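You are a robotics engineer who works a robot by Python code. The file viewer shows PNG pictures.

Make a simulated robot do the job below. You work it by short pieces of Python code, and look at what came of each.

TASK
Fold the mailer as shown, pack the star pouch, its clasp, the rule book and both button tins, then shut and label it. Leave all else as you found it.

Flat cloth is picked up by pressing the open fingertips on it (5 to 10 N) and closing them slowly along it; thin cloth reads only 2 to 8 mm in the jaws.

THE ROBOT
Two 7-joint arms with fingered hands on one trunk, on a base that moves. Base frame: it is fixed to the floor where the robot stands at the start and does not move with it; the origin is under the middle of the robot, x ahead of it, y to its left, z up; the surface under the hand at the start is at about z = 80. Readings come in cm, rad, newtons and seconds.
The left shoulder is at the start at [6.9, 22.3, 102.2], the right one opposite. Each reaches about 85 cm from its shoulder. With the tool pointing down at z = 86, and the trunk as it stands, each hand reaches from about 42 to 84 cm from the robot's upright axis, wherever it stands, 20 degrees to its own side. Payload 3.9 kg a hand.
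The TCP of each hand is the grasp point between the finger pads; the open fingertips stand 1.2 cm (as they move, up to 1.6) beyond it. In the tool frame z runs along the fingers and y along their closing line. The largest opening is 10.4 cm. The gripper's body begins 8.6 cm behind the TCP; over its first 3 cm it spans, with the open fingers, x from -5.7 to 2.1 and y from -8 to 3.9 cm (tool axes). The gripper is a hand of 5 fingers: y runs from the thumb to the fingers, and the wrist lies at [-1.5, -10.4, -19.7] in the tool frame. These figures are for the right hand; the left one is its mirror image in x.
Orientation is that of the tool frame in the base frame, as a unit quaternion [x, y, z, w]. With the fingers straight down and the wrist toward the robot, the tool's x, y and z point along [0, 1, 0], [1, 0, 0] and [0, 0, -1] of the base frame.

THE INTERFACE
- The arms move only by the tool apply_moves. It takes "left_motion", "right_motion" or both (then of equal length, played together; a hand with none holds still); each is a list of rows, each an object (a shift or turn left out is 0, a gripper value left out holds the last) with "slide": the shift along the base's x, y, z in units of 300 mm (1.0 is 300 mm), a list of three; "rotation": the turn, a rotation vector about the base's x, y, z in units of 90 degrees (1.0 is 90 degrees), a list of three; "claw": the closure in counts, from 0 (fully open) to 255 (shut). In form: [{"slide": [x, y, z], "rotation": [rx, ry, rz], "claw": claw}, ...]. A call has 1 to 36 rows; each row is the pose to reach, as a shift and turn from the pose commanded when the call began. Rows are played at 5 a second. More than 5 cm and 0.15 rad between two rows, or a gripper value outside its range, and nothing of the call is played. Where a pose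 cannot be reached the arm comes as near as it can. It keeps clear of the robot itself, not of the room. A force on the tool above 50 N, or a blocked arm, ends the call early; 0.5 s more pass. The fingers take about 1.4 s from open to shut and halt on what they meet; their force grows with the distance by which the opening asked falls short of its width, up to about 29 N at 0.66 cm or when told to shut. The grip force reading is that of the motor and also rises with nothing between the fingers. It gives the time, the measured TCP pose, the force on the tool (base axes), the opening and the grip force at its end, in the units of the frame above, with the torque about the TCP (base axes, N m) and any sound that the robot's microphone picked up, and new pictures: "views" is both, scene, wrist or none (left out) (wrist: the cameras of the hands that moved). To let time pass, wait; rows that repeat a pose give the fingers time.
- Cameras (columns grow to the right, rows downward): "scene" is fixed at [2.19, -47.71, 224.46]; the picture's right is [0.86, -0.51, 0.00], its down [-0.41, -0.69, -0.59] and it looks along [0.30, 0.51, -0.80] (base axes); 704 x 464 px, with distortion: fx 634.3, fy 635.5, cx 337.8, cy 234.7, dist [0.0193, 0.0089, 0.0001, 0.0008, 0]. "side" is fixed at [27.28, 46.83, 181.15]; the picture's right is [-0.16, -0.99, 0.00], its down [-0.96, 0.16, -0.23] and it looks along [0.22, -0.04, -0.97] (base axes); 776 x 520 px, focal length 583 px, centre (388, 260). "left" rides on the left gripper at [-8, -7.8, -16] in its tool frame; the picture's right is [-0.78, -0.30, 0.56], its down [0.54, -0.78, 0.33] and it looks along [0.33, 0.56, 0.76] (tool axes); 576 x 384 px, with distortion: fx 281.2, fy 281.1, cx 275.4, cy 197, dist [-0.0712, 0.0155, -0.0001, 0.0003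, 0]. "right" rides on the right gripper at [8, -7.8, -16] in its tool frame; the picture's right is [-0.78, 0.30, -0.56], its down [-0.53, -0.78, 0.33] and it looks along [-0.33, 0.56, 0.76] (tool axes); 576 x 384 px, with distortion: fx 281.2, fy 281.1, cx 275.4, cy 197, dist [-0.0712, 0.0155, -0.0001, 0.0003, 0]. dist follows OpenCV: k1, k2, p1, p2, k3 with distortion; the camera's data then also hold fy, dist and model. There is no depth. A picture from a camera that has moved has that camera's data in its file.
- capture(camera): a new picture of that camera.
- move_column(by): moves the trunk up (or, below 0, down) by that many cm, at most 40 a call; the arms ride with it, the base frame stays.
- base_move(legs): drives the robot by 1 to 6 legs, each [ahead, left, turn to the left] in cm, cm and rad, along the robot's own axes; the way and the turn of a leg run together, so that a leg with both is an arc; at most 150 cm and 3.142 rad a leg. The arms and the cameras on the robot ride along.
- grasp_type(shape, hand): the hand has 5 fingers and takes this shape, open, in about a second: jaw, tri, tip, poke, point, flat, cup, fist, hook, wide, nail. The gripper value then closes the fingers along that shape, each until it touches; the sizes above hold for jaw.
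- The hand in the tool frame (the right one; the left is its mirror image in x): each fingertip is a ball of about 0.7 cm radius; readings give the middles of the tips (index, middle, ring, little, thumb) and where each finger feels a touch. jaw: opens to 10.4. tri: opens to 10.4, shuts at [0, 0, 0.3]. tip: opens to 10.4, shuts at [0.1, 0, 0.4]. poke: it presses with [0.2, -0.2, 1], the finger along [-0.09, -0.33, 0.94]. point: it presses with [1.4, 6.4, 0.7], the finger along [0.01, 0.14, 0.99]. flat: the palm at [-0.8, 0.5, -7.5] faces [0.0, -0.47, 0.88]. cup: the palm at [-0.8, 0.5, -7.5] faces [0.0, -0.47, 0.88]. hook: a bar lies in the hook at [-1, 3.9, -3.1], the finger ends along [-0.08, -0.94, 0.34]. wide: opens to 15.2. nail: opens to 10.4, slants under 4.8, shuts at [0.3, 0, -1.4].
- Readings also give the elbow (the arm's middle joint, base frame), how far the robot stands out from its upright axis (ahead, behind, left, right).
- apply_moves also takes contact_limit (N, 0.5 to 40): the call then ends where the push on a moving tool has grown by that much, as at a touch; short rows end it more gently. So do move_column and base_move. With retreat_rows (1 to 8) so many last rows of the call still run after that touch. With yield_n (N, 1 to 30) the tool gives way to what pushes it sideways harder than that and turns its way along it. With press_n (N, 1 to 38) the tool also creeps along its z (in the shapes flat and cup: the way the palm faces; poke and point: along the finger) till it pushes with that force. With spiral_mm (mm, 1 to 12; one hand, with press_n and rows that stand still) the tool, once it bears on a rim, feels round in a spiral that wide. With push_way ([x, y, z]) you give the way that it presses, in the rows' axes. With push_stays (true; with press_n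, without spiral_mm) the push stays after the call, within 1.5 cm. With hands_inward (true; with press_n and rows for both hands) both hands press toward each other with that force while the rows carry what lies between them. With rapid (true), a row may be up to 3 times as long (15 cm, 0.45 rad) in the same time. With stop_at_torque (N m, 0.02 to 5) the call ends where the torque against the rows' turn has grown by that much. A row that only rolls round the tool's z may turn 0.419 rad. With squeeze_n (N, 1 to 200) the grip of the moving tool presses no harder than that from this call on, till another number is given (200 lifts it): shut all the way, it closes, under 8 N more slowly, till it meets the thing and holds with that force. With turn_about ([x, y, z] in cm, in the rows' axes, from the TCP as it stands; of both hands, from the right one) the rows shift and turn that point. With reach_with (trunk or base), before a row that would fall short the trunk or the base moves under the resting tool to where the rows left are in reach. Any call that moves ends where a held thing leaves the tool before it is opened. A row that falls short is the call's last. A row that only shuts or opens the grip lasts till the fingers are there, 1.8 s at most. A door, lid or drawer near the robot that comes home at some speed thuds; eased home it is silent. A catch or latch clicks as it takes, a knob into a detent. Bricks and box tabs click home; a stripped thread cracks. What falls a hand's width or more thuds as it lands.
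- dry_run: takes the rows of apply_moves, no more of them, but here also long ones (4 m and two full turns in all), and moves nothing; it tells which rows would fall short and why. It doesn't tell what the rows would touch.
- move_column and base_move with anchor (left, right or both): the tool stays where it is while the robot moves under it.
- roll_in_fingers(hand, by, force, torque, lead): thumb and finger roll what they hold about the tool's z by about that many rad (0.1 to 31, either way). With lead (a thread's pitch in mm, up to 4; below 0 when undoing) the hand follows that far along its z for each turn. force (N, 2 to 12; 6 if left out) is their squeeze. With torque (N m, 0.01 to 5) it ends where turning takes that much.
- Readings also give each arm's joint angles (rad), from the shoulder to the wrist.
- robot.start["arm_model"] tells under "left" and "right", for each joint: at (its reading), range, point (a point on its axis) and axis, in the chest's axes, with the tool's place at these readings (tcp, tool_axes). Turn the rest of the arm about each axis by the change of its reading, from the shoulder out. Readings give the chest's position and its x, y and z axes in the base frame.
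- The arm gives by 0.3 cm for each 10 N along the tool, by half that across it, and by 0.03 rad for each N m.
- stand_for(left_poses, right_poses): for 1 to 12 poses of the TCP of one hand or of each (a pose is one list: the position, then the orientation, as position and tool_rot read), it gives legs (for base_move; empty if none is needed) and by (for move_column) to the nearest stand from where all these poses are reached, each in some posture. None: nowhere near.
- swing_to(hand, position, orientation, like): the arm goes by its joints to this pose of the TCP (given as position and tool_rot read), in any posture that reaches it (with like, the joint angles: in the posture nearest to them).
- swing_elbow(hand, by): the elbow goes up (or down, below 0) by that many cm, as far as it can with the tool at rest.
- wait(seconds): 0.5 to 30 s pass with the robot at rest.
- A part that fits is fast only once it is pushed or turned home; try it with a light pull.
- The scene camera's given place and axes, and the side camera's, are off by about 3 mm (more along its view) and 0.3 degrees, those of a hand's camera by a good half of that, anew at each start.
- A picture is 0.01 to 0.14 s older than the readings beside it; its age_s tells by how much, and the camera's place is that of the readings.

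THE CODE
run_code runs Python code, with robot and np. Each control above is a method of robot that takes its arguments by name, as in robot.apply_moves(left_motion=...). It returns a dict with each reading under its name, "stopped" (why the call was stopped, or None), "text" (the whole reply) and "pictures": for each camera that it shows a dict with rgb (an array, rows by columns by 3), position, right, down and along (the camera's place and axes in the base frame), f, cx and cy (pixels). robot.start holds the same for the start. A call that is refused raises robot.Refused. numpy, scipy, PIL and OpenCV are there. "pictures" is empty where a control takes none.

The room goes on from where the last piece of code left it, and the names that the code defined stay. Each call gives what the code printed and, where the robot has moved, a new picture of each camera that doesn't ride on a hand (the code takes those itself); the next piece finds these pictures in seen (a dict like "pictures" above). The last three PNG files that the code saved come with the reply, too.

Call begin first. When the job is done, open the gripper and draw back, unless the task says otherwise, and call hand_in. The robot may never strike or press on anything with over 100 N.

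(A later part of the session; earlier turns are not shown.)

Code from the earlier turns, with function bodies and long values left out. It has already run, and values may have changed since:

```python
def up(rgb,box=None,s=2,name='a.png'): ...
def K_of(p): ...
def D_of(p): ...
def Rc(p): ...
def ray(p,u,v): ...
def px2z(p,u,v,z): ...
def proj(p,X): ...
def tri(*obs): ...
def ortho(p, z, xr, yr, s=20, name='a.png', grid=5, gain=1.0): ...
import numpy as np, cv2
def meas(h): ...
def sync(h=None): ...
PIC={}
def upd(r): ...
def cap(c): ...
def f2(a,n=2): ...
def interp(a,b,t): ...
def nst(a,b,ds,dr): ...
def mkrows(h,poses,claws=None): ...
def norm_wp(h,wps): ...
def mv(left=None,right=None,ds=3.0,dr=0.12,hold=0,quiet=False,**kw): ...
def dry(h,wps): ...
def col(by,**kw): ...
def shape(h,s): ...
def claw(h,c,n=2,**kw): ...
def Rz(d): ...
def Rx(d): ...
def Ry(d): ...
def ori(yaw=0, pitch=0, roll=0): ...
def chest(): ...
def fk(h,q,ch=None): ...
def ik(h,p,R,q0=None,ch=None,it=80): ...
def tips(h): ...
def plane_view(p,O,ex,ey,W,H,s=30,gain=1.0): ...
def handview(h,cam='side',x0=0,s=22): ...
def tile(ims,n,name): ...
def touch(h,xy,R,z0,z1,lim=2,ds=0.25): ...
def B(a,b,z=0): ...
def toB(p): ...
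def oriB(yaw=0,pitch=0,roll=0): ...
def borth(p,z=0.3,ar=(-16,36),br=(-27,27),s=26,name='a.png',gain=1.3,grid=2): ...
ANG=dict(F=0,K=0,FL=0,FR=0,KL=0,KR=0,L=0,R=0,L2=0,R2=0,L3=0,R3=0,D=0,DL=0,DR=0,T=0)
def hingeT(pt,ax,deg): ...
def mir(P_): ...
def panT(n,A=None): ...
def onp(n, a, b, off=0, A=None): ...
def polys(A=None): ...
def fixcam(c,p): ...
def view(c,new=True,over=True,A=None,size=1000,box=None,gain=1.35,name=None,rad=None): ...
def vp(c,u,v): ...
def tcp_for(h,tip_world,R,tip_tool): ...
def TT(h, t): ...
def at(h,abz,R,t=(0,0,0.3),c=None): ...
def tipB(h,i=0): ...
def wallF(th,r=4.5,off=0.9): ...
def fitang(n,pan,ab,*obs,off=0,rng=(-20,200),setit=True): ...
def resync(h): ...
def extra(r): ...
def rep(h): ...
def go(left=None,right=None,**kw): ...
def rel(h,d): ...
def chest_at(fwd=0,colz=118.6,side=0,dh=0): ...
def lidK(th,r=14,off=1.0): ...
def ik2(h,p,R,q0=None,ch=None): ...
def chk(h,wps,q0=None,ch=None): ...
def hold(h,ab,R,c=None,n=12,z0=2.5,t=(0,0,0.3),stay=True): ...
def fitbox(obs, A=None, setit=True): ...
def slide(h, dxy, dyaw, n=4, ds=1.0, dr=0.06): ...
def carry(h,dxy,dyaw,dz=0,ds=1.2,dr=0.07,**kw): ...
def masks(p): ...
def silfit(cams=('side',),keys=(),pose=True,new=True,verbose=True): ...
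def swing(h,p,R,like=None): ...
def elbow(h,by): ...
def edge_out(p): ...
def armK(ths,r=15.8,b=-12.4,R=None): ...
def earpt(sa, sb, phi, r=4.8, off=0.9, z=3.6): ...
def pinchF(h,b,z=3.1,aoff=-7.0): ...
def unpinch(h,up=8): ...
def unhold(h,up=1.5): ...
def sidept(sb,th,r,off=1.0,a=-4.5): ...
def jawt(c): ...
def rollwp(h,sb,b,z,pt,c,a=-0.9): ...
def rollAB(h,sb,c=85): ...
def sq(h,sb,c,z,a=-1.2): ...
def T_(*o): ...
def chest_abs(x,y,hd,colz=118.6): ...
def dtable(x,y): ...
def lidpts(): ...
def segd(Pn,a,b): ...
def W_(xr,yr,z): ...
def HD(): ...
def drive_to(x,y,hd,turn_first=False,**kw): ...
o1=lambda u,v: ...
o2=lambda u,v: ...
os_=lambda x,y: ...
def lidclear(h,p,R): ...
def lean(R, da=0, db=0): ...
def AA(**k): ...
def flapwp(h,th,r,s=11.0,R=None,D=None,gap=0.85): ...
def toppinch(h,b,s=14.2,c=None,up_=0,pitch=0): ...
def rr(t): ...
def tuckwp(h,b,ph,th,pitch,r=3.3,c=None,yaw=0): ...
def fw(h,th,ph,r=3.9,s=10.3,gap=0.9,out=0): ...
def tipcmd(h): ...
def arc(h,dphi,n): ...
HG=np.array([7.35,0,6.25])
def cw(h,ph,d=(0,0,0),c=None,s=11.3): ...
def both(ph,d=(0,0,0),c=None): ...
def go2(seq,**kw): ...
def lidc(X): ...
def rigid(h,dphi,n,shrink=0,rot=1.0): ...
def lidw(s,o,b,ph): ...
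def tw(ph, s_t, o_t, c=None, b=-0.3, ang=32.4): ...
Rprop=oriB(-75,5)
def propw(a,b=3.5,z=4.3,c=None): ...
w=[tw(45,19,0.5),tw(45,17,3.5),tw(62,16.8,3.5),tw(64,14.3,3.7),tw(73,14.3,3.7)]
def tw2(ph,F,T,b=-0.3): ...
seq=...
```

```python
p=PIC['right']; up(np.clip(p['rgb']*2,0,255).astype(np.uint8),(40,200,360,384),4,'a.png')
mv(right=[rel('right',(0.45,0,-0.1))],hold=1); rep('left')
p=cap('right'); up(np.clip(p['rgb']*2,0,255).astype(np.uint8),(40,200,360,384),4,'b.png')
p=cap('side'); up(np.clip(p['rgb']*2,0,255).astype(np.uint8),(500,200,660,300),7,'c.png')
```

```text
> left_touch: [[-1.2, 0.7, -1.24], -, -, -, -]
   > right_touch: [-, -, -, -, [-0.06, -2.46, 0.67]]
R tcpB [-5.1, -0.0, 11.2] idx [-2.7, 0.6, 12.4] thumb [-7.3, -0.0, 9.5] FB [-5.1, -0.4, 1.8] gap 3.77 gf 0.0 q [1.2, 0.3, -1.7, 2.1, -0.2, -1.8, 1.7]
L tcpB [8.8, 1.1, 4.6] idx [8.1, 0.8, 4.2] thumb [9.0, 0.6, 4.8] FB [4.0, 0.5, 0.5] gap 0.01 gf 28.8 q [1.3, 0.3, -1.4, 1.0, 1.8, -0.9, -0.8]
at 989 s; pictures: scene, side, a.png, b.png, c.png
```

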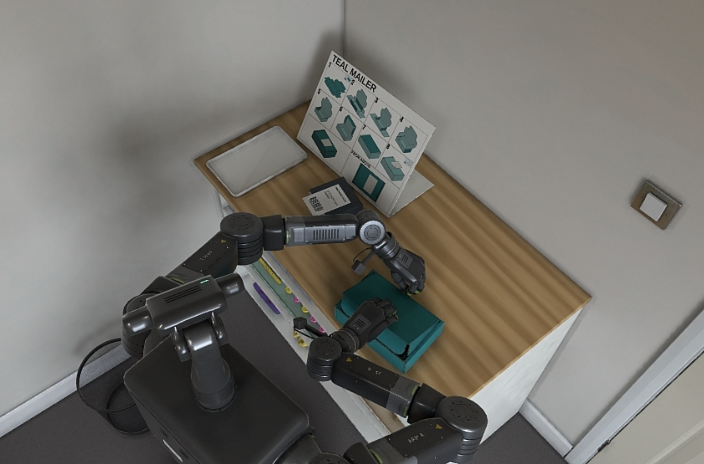

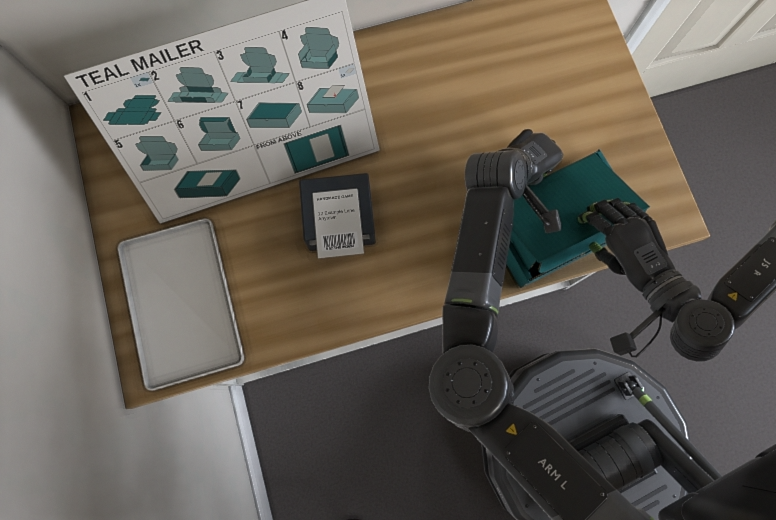

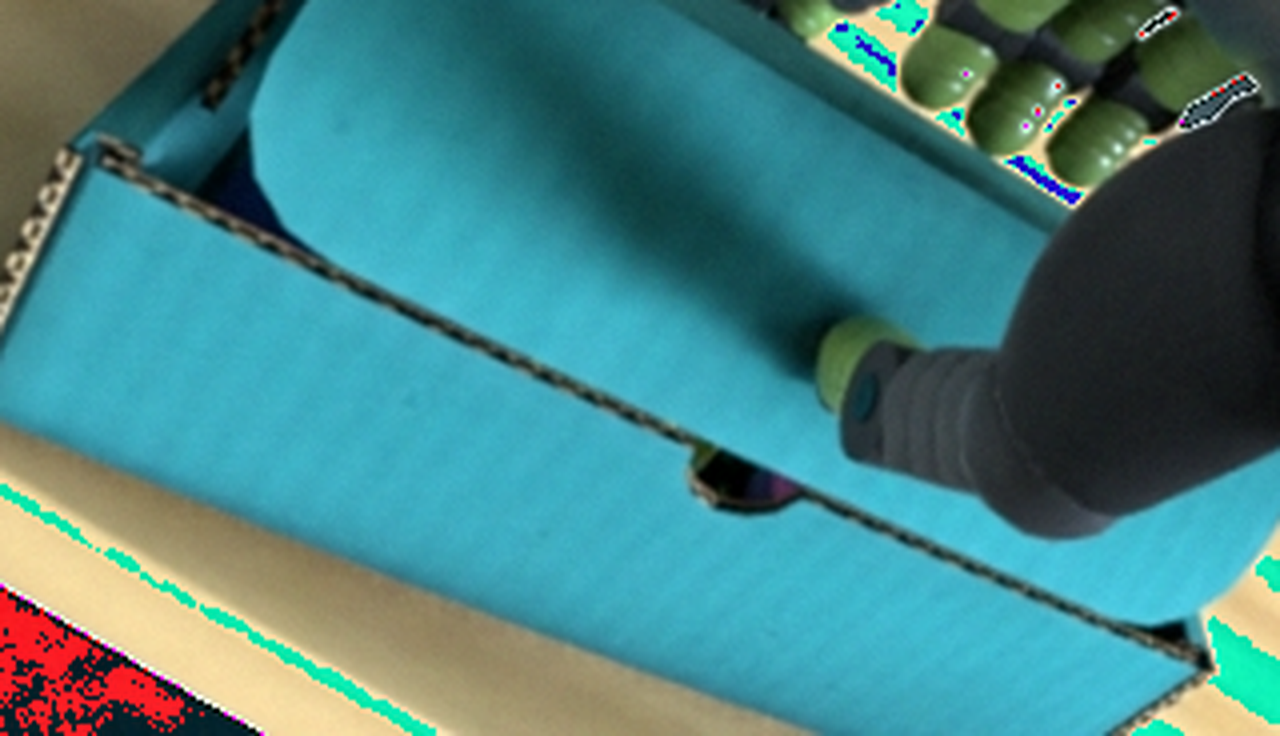

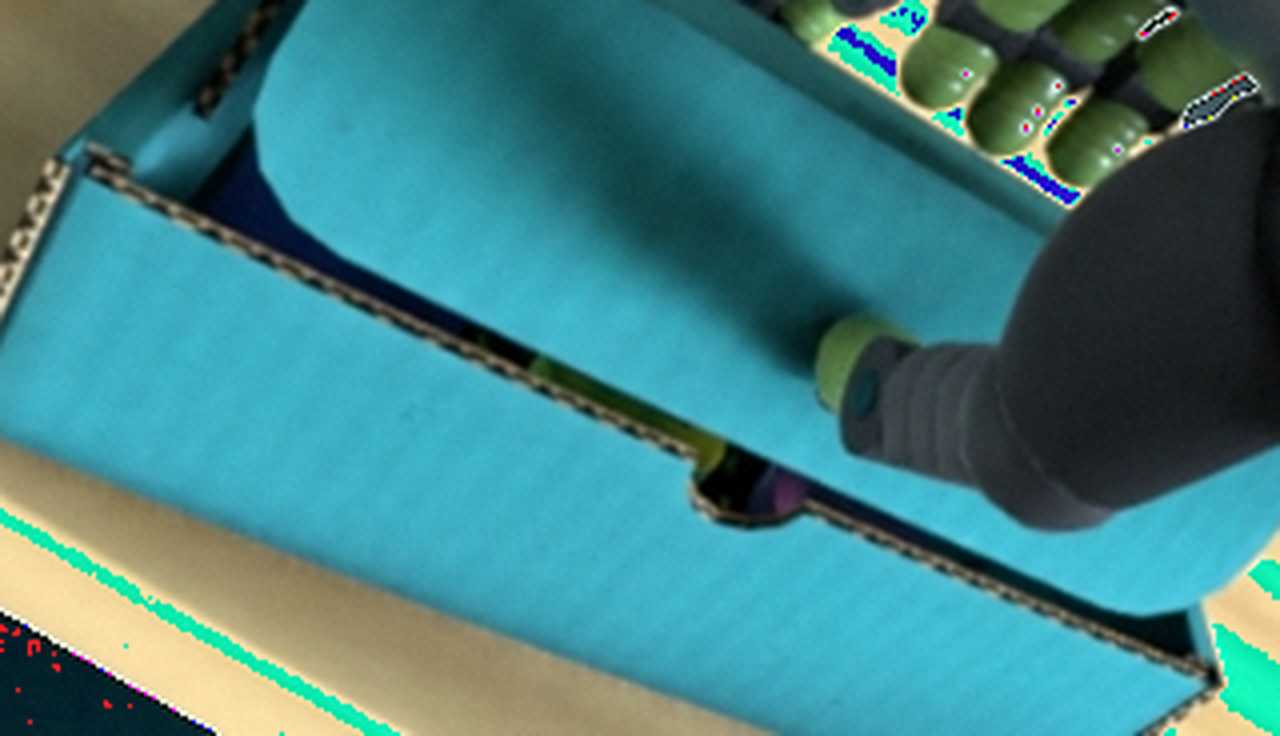

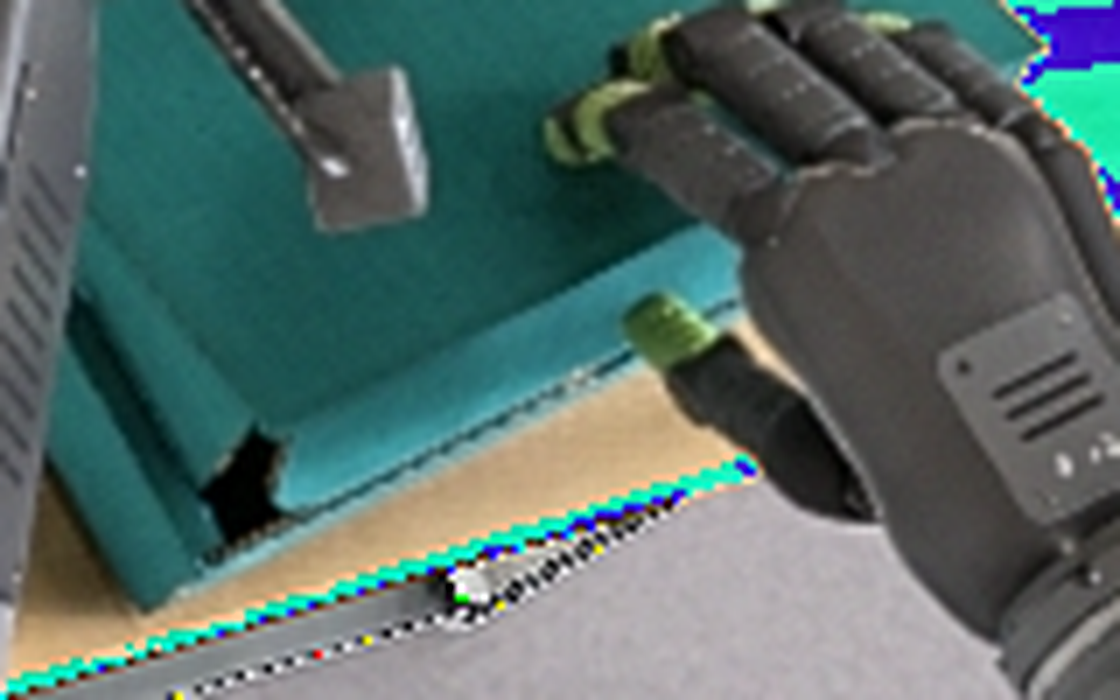

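```python
import inspect
for c,nm in (('left','a.png'),('right','b.png')):
    p=cap(c); 
    rgb=PIC[c]['rgb']
    up(np.clip(rgb*1.4,0,255).astype(np.uint8),None,2,nm)
view('side',True,False,name='c.png')
rep('right'); rep('left'); print(tips('right'))
```

```text
R tcpB [-5.1, -0.0, 11.2] idx [-2.7, 0.6, 12.4] thumb [-7.3, -0.0, 9.5] FB [-5.1, -0.4, 1.8] gap 3.77 gf 0.0 q [1.2, 0.3, -1.7, 2.1, -0.2, -1.8, 1.7]
L tcpB [8.8, 1.1, 4.6] idx [8.1, 0.8, 4.2] thumb [9.0, 0.6, 4.8] FB [4.0, 0.5, 0.5] gap 0.01 gf 28.8 q [1.3, 0.3, -1.4, 1.0, 1.8, -0.9, -0.8]
[[49.30950733 11.89778735 92.40545679]
 [49.72841281 10.11222408 92.39640161]
 [50.1138458   8.59670143 92.6969553 ]
 [50.04237412  7.00930553 93.77434382]
 [45.13540223  9.95992137 89.50400507]]
at 989 s; pictures: a.png, b.png, c.png
```

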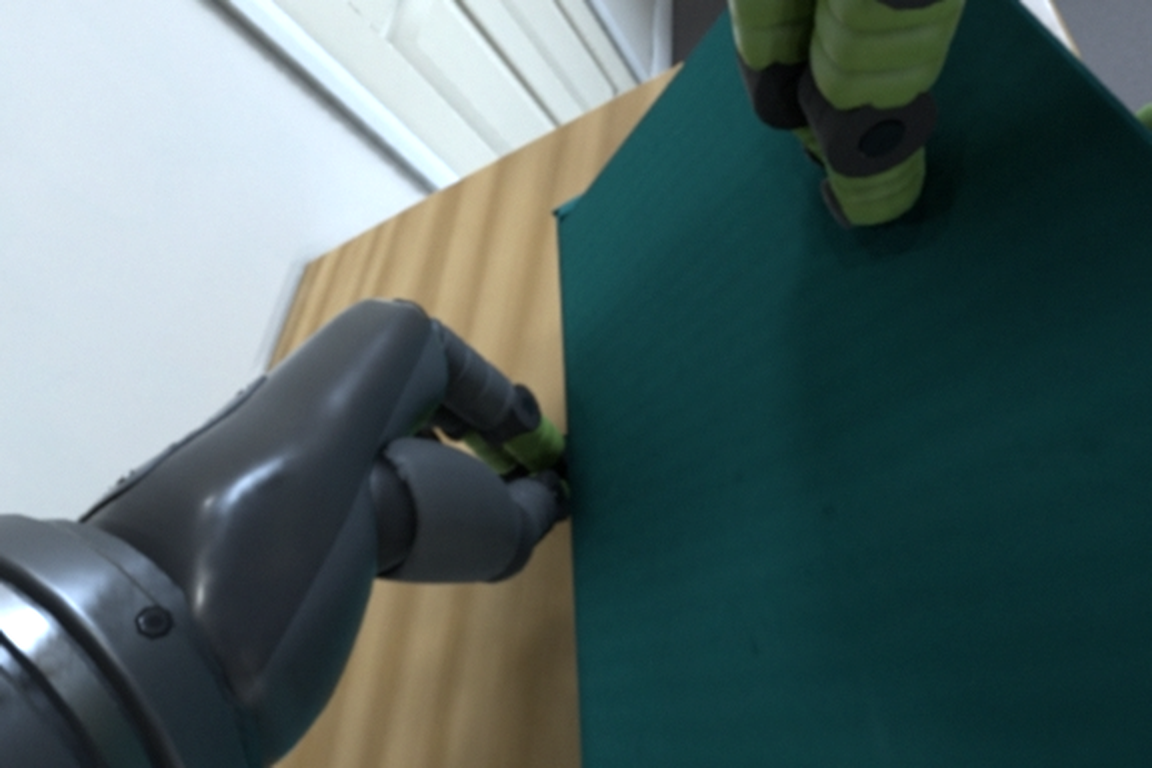

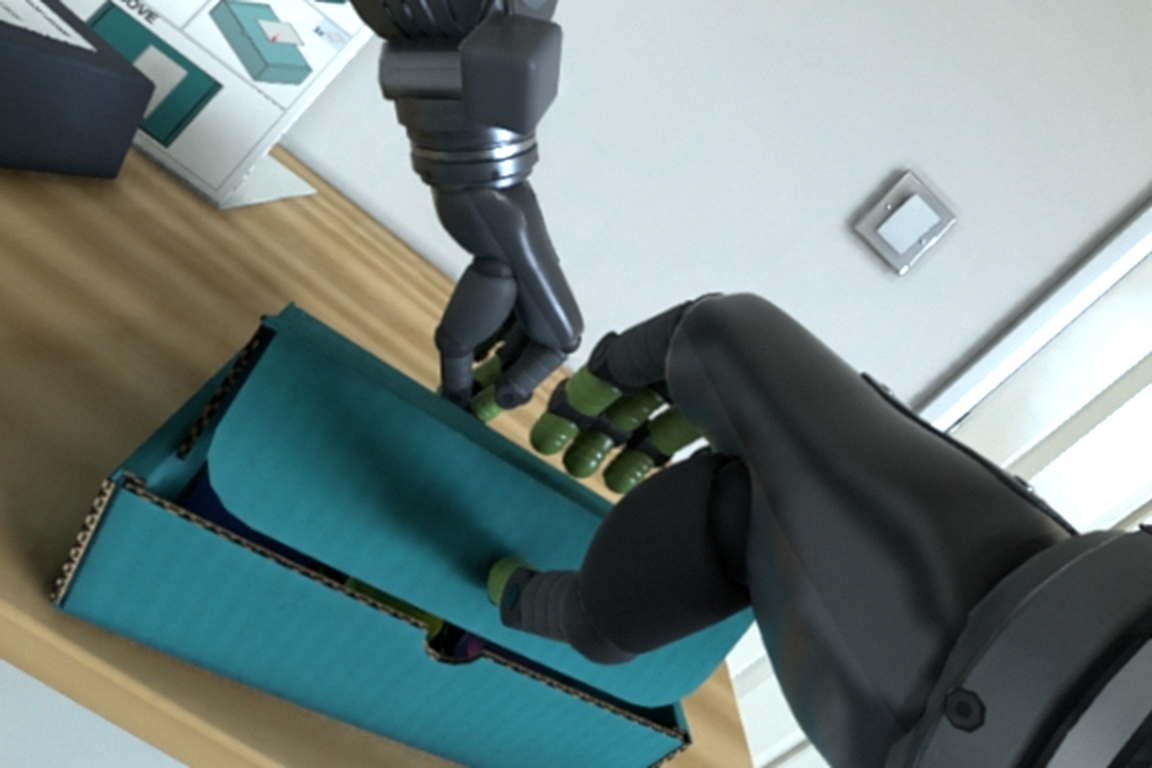

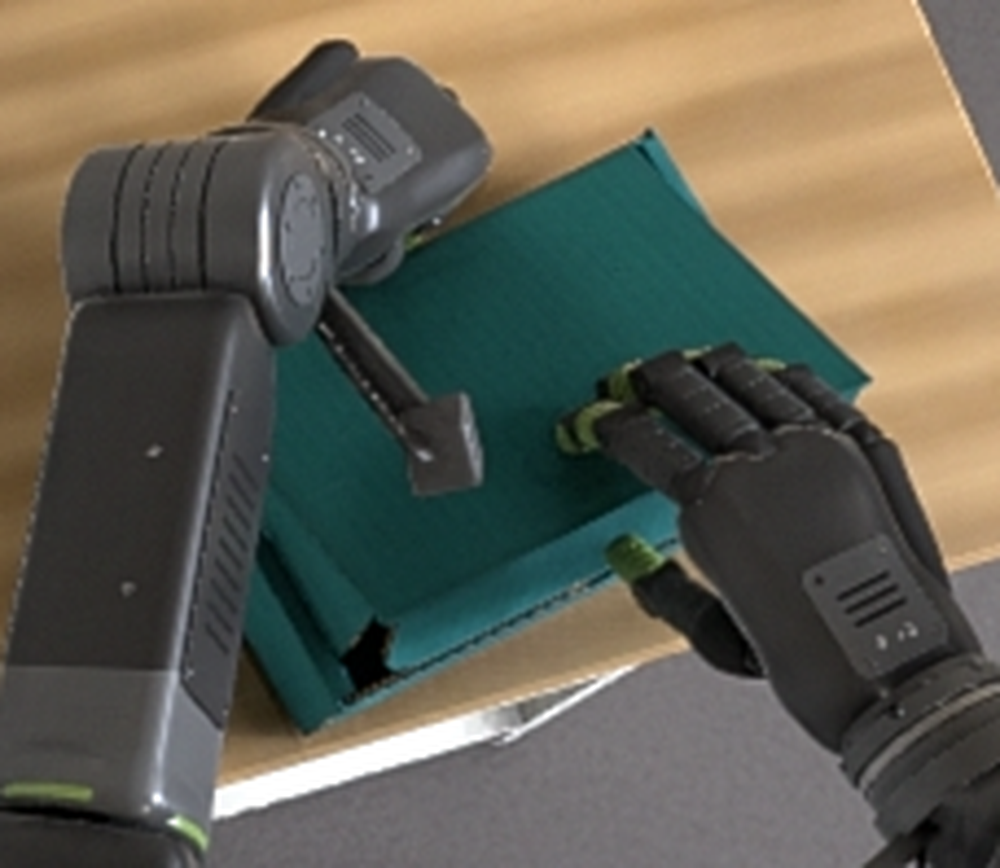

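```python
r=mv(right=rigid('right',5,4),hold=1)
rep('right'); rep('left')
def look3(g=1.4):
    for c,nm in (('left','a.png'),('right','b.png')):
        cap(c); up(np.clip(PIC[c]['rgb']*g,0,255).astype(np.uint8),None,2,nm)
    view('side',True,False,name='c.png')
look3()
```

```text
> left_touch: [[-1.19, 0.65, -1.15], -, -, -, -]
   > right_touch: [-, -, -, -, [-0.02, -2.13, 0.77]]
R tcpB [-5.3, 0.0, 10.1] idx [-3.1, 0.6, 11.4] thumb [-7.0, 0.0, 8.3] FB [-4.0, -0.6, 2.8] gap 3.66 gf 0.1 q [1.1, 0.3, -1.8, 2.1, -0.3, -1.8, 1.7]
R tcpB [-5.3, 0.0, 10.1] idx [-3.1, 0.6, 11.4] thumb [-7.0, 0.0, 8.3] FB [-4.0, -0.6, 2.8] gap 3.66 gf 0.1 q [1.1, 0.3, -1.8, 2.1, -0.3, -1.8, 1.7]
L tcpB [8.8, 1.1, 4.6] idx [8.1, 0.8, 4.2] thumb [9.0, 0.6, 4.8] FB [2.9, 0.5, 0.5] gap 0.01 gf 29.1 q [1.3, 0.3, -1.4, 1.0, 1.8, -0.9, -0.8]
at 990 s; pictures: scene, side, a.png, b.png, c.png
```

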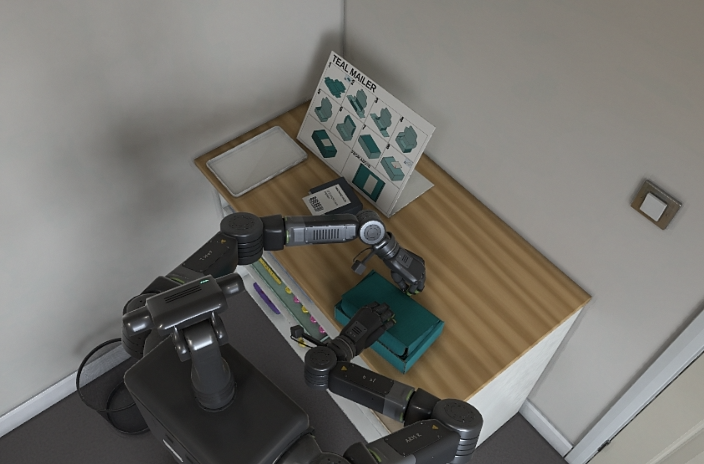

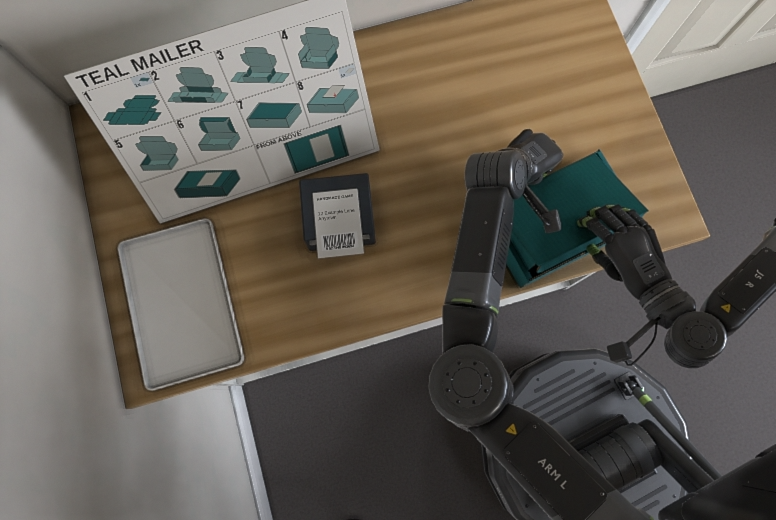

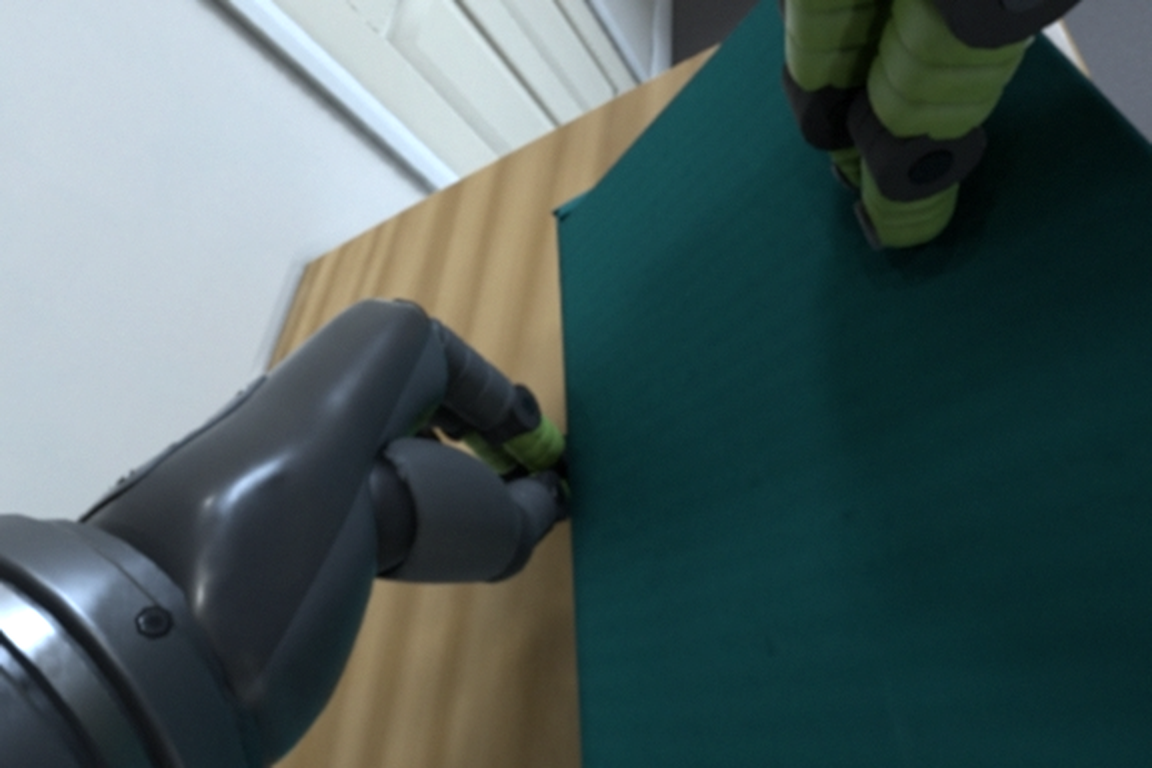

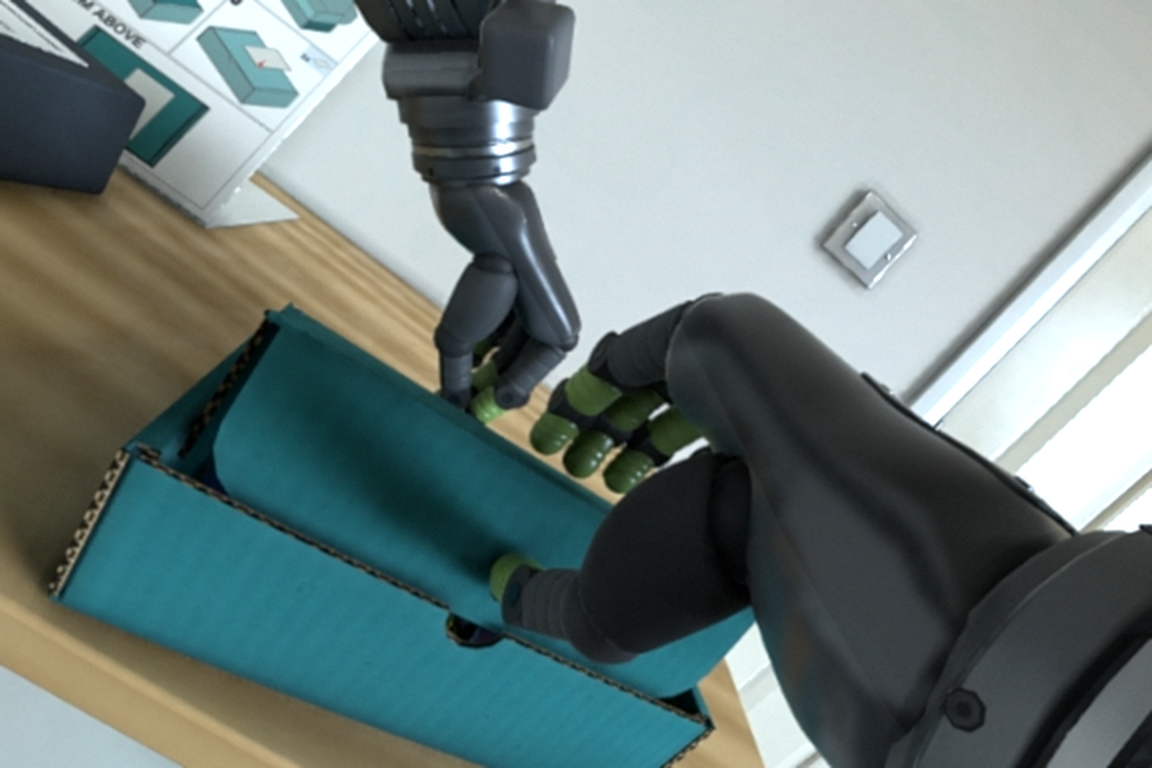

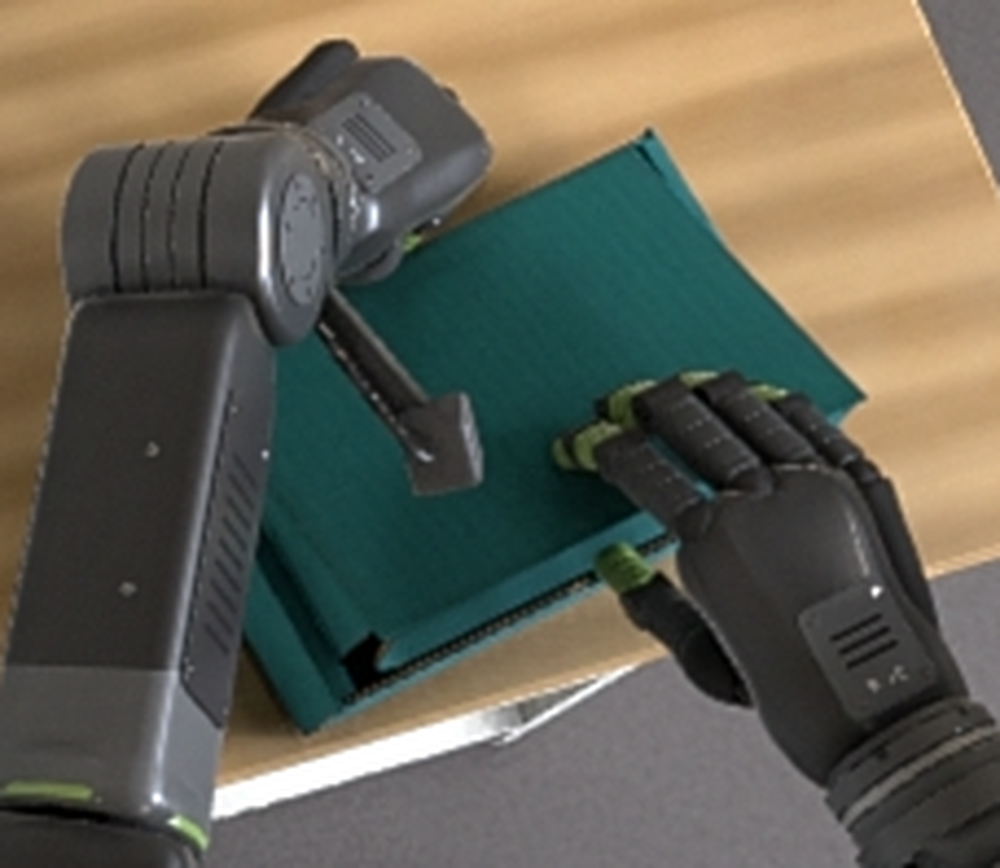

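```python
r=mv(right=rigid('right',4,4,shrink=-0.25),hold=1)
look3()
```

```text
> left_touch: [[-1.13, 0.68, -1.23], -, -, -, -]
   > right_touch: [-, -, -, -, [0.02, -2.15, 0.78]]
R tcpB [-5.8, -0.0, 9.2] idx [-3.6, 0.6, 10.7] thumb [-7.5, -0.1, 7.2] FB [-2.6, 0.2, 1.8] gap 3.67 gf 0.0 q [1.1, 0.3, -1.9, 2.1, -0.4, -1.9, 1.8]
at 992 s; pictures: scene, side, a.png, b.png, c.png
```

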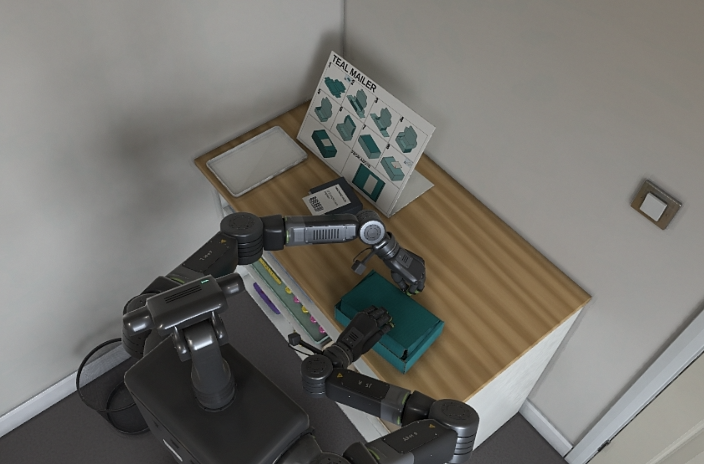

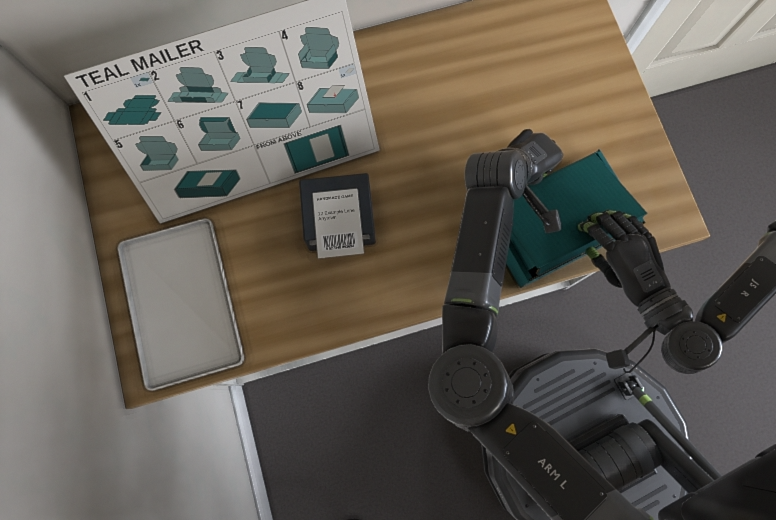

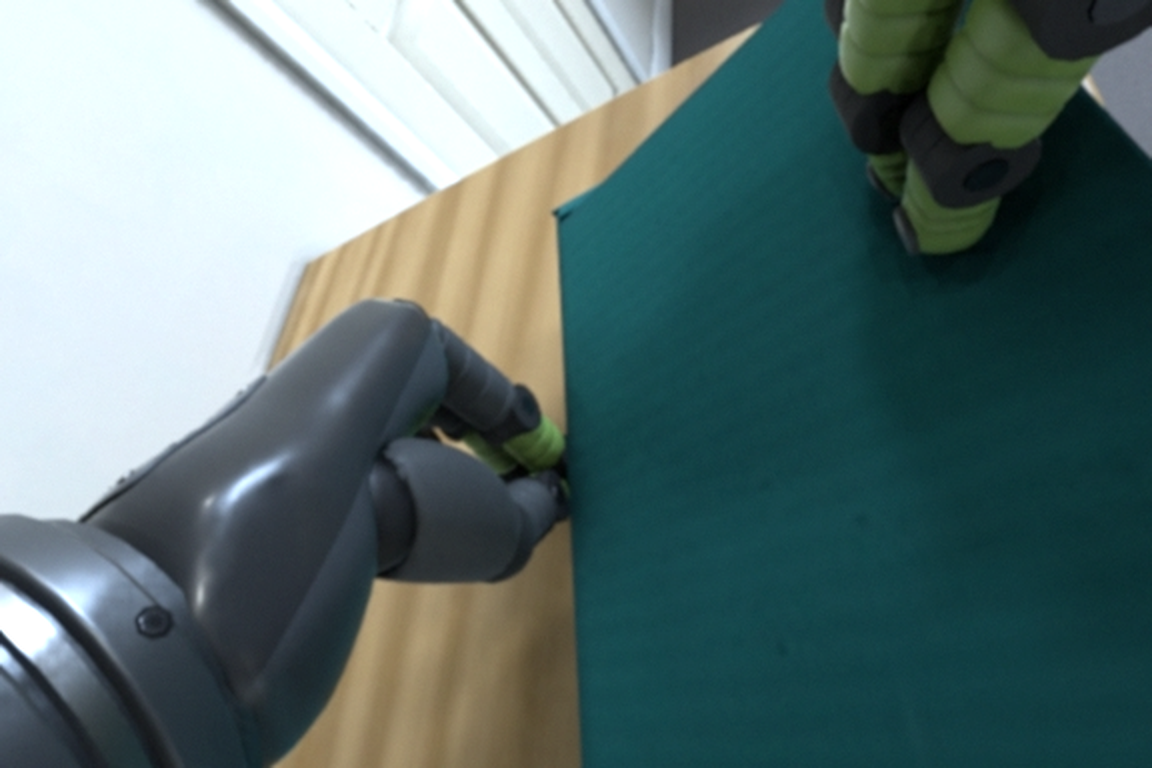

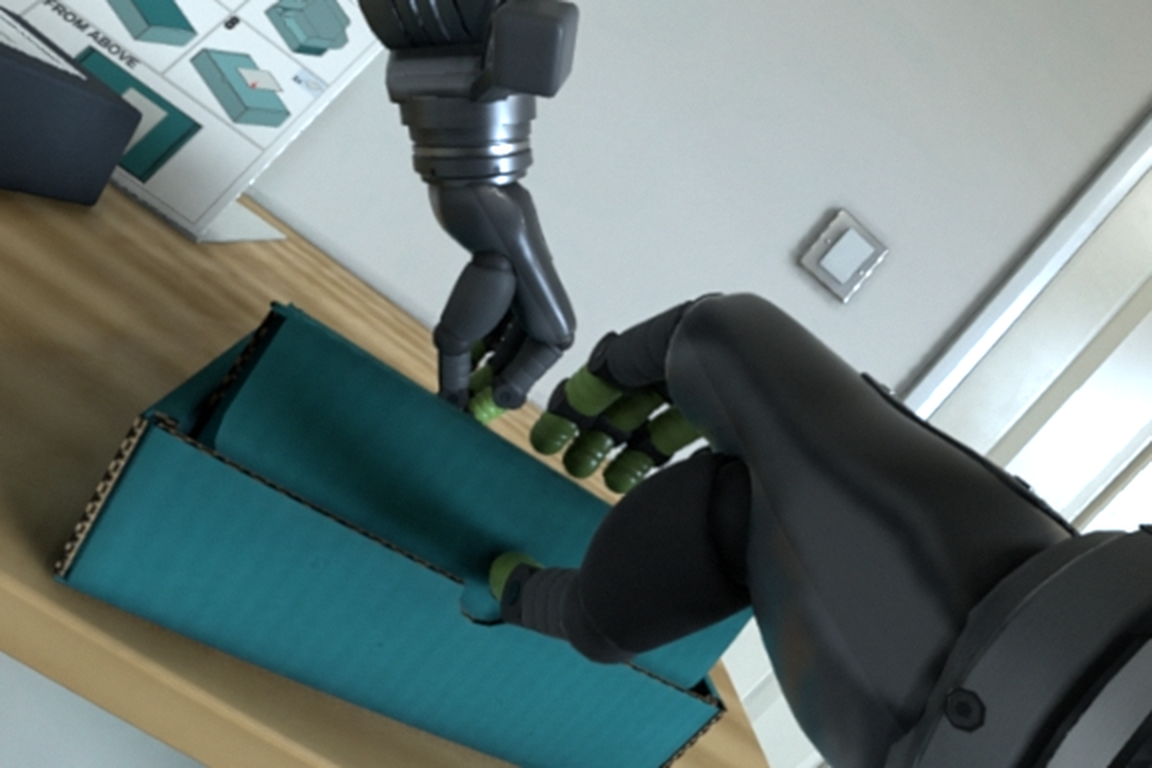

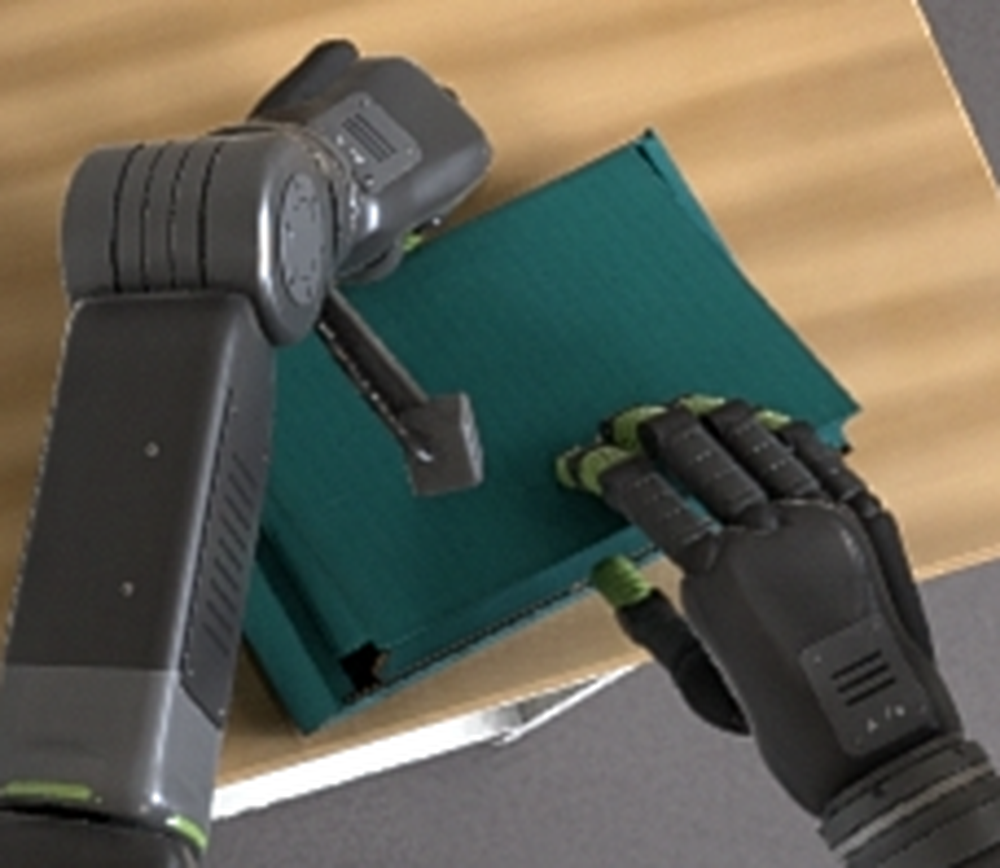

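```python
r=mv(right=[rel('right',(-0.7,0,-0.1)),rel('right',(-1.6,0,0.0))],ds=0.5,hold=1)
r=mv(right=[rel('right',(0,0,-1.5))],ds=0.4,hold=1)
look3()
```

```text
> right_touch: [[0.58, 2.1, 0.63], [-1.1, 2.01, 0.78], -, -, -]
R tcpB [-7.2, -0.0, 9.3] idx [-5.1, 0.6, 10.8] thumb [-9.0, 0.0, 7.2] FB [1.7, -0.2, 1.2] gap 3.85 gf 0.0 q [1.1, 0.3, -1.9, 2.1, -0.4, -1.9, 1.7]
   > right_touch: [[0.63, 2.01, 0.83], [-1.28, 2.06, 0.85], -, -, -]
R tcpB [-7.3, 0.0, 7.8] idx [-5.2, 0.6, 9.2] thumb [-9.1, 0.1, 5.7] FB [-0.0, 0.6, 1.9] gap 3.64 gf 0.2 q [1.0, 0.3, -1.8, 2.0, -0.6, -1.8, 1.7]
at 994 s; pictures: scene, side, a.png, b.png, c.png
```

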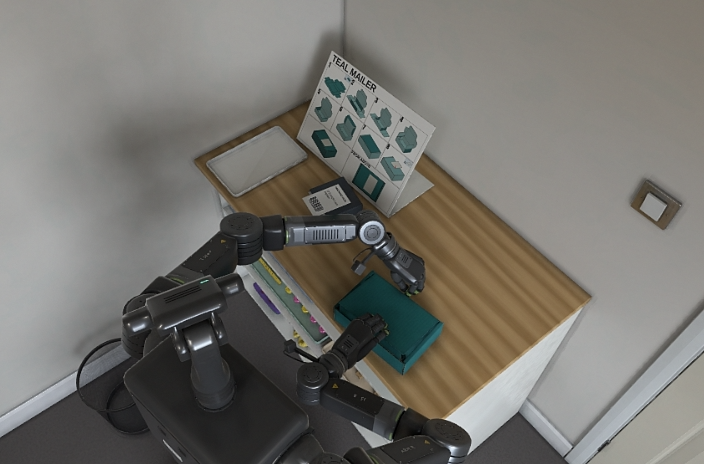

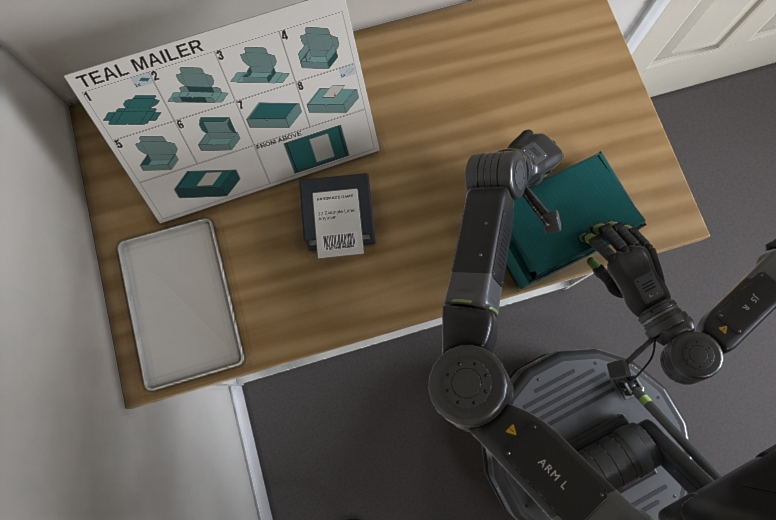

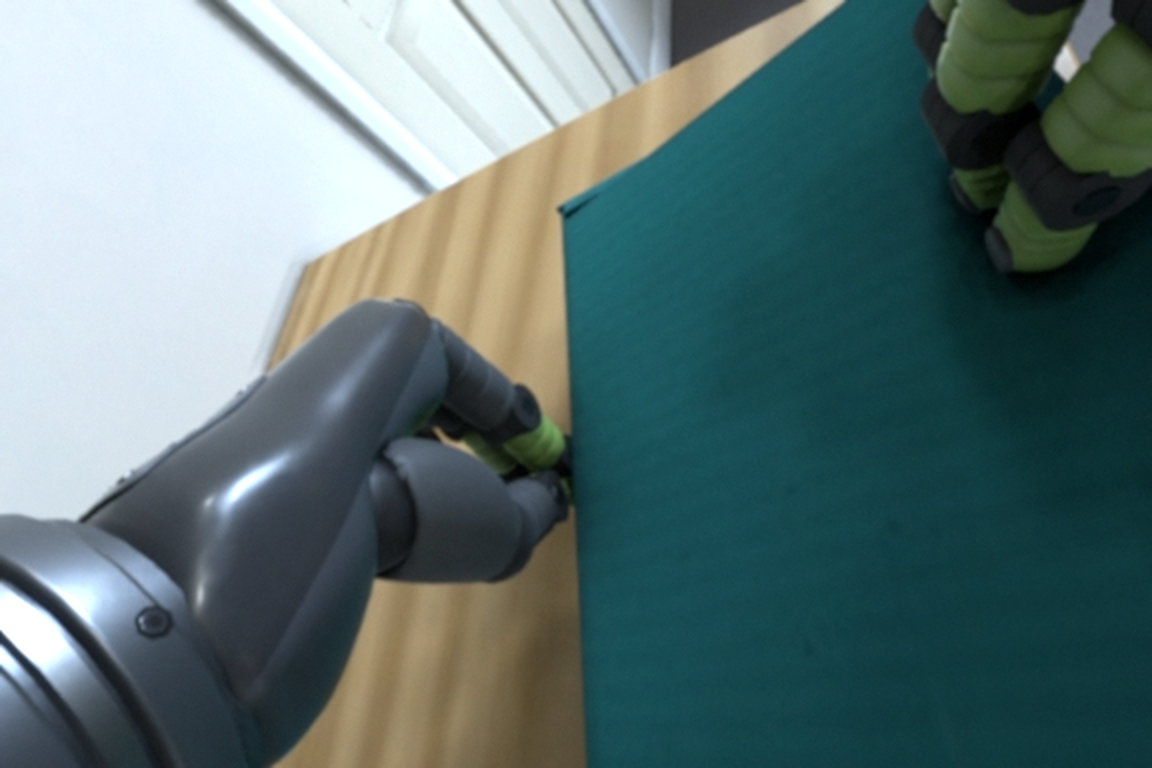

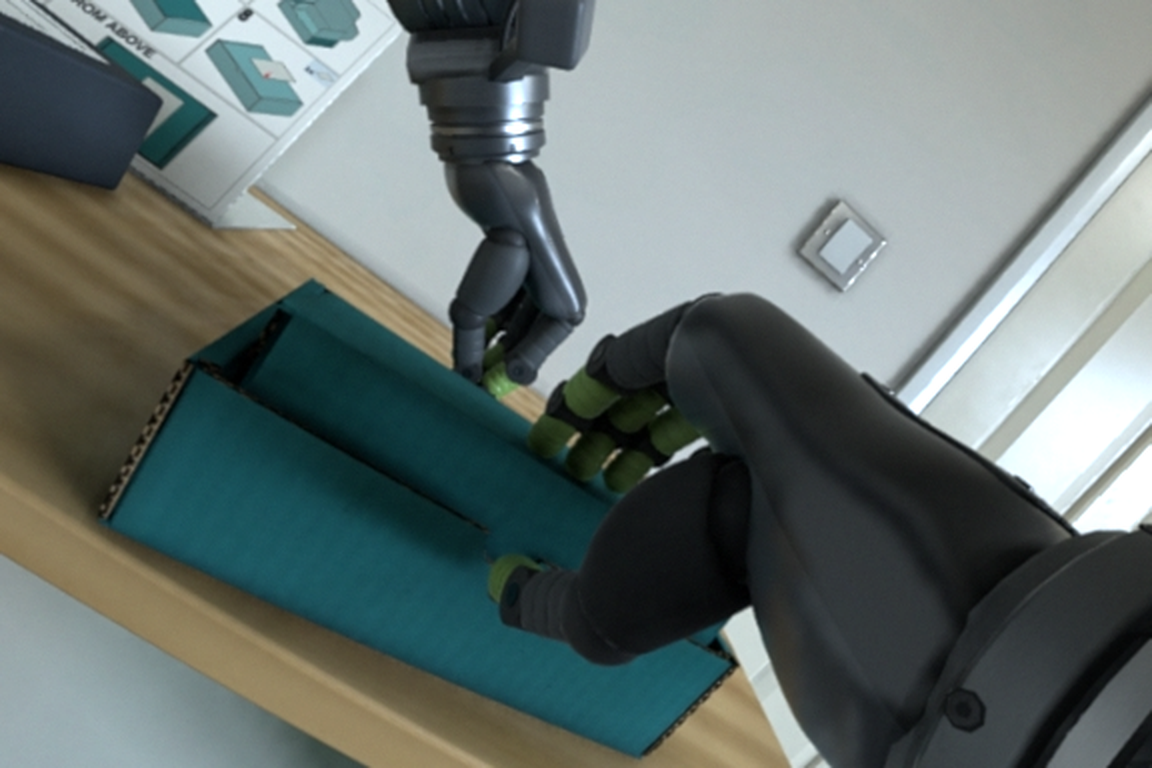

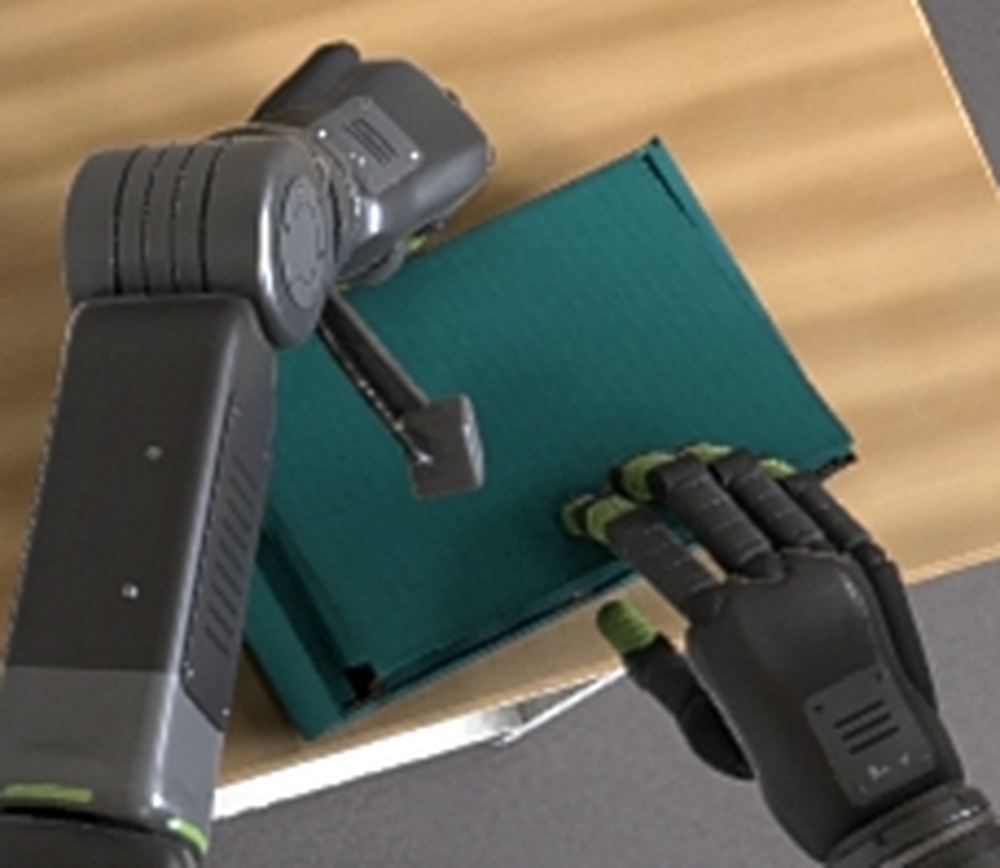

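```python
r=mv(right=[rel('right',(-0.15,0,-2.2))],ds=0.25,contact_limit=7)
print(r['text'][:900])
look3()
```

```text
> right_touch: [[0.61, 2.1, 0.82], [-1.36, 2.53, 1.21], -, -, -]
R tcpB [-7.4, -0.0, 5.7] idx [-5.2, 0.5, 7.2] thumb [-9.2, -0.0, 3.6] FB [1.2, 0.1, 2.9] gap 3.77 gf 0.0 q [0.9, 0.3, -1.8, 2.0, -0.6, -1.8, 1.7]
time_s: 996.4
left_position: [60.07, 15.84, 84.64]
left_tool_rot: [0.959, 0.28, 0.013, 0.044]
left_contact_force: [-0.5, 0.5, -1.0]
left_wrist_torque: [-0.02, -0.04, 0.0]
left_finger_gap: 0.01
left_gripper_force: 28.9
left_shape: jaw
left_fingertips: [[-0.78, 0.08, 0.36], [0.98, 0.23, 0.37], [2.74, 0.35, 0.12], [4.28, 0.56, -1.35], [0.06, 0.59, -0.13]]
left_joint angles: [1.258, 0.33, -1.384, 1.035, 1.772, -0.894, -0.829]
left_elbow: [25.98, 36.16, 107.74]
right_position: [45.06, 9.91, 85.77]
right_tool_rot: [0.553, 0.748, 0.296, 0.219]
right_contact_force: [1.1, 0.4, 2.9]
right_wrist_torque: [0.0, -0.09, 0.01]
right_finger_gap: 3.77
right_gripper_force: 0.0
right_shape: jaw
right_fingertips: [[0.6, 2.6, 0.39], [-1.13, 2.58, 0.45], [-2.76, 2.6, 0.01], [-4.25, 2.76, -1.19], [0.03, -2.74, 0.32]]
right_touch: [[0.61, 2.1, 0.82], [-1.36, 2.53, 1.21], -, -, -]
right_joint angles: [0.918, 0.31
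at 996 s; pictures: scene, side, a.png, b.png, c.png
```

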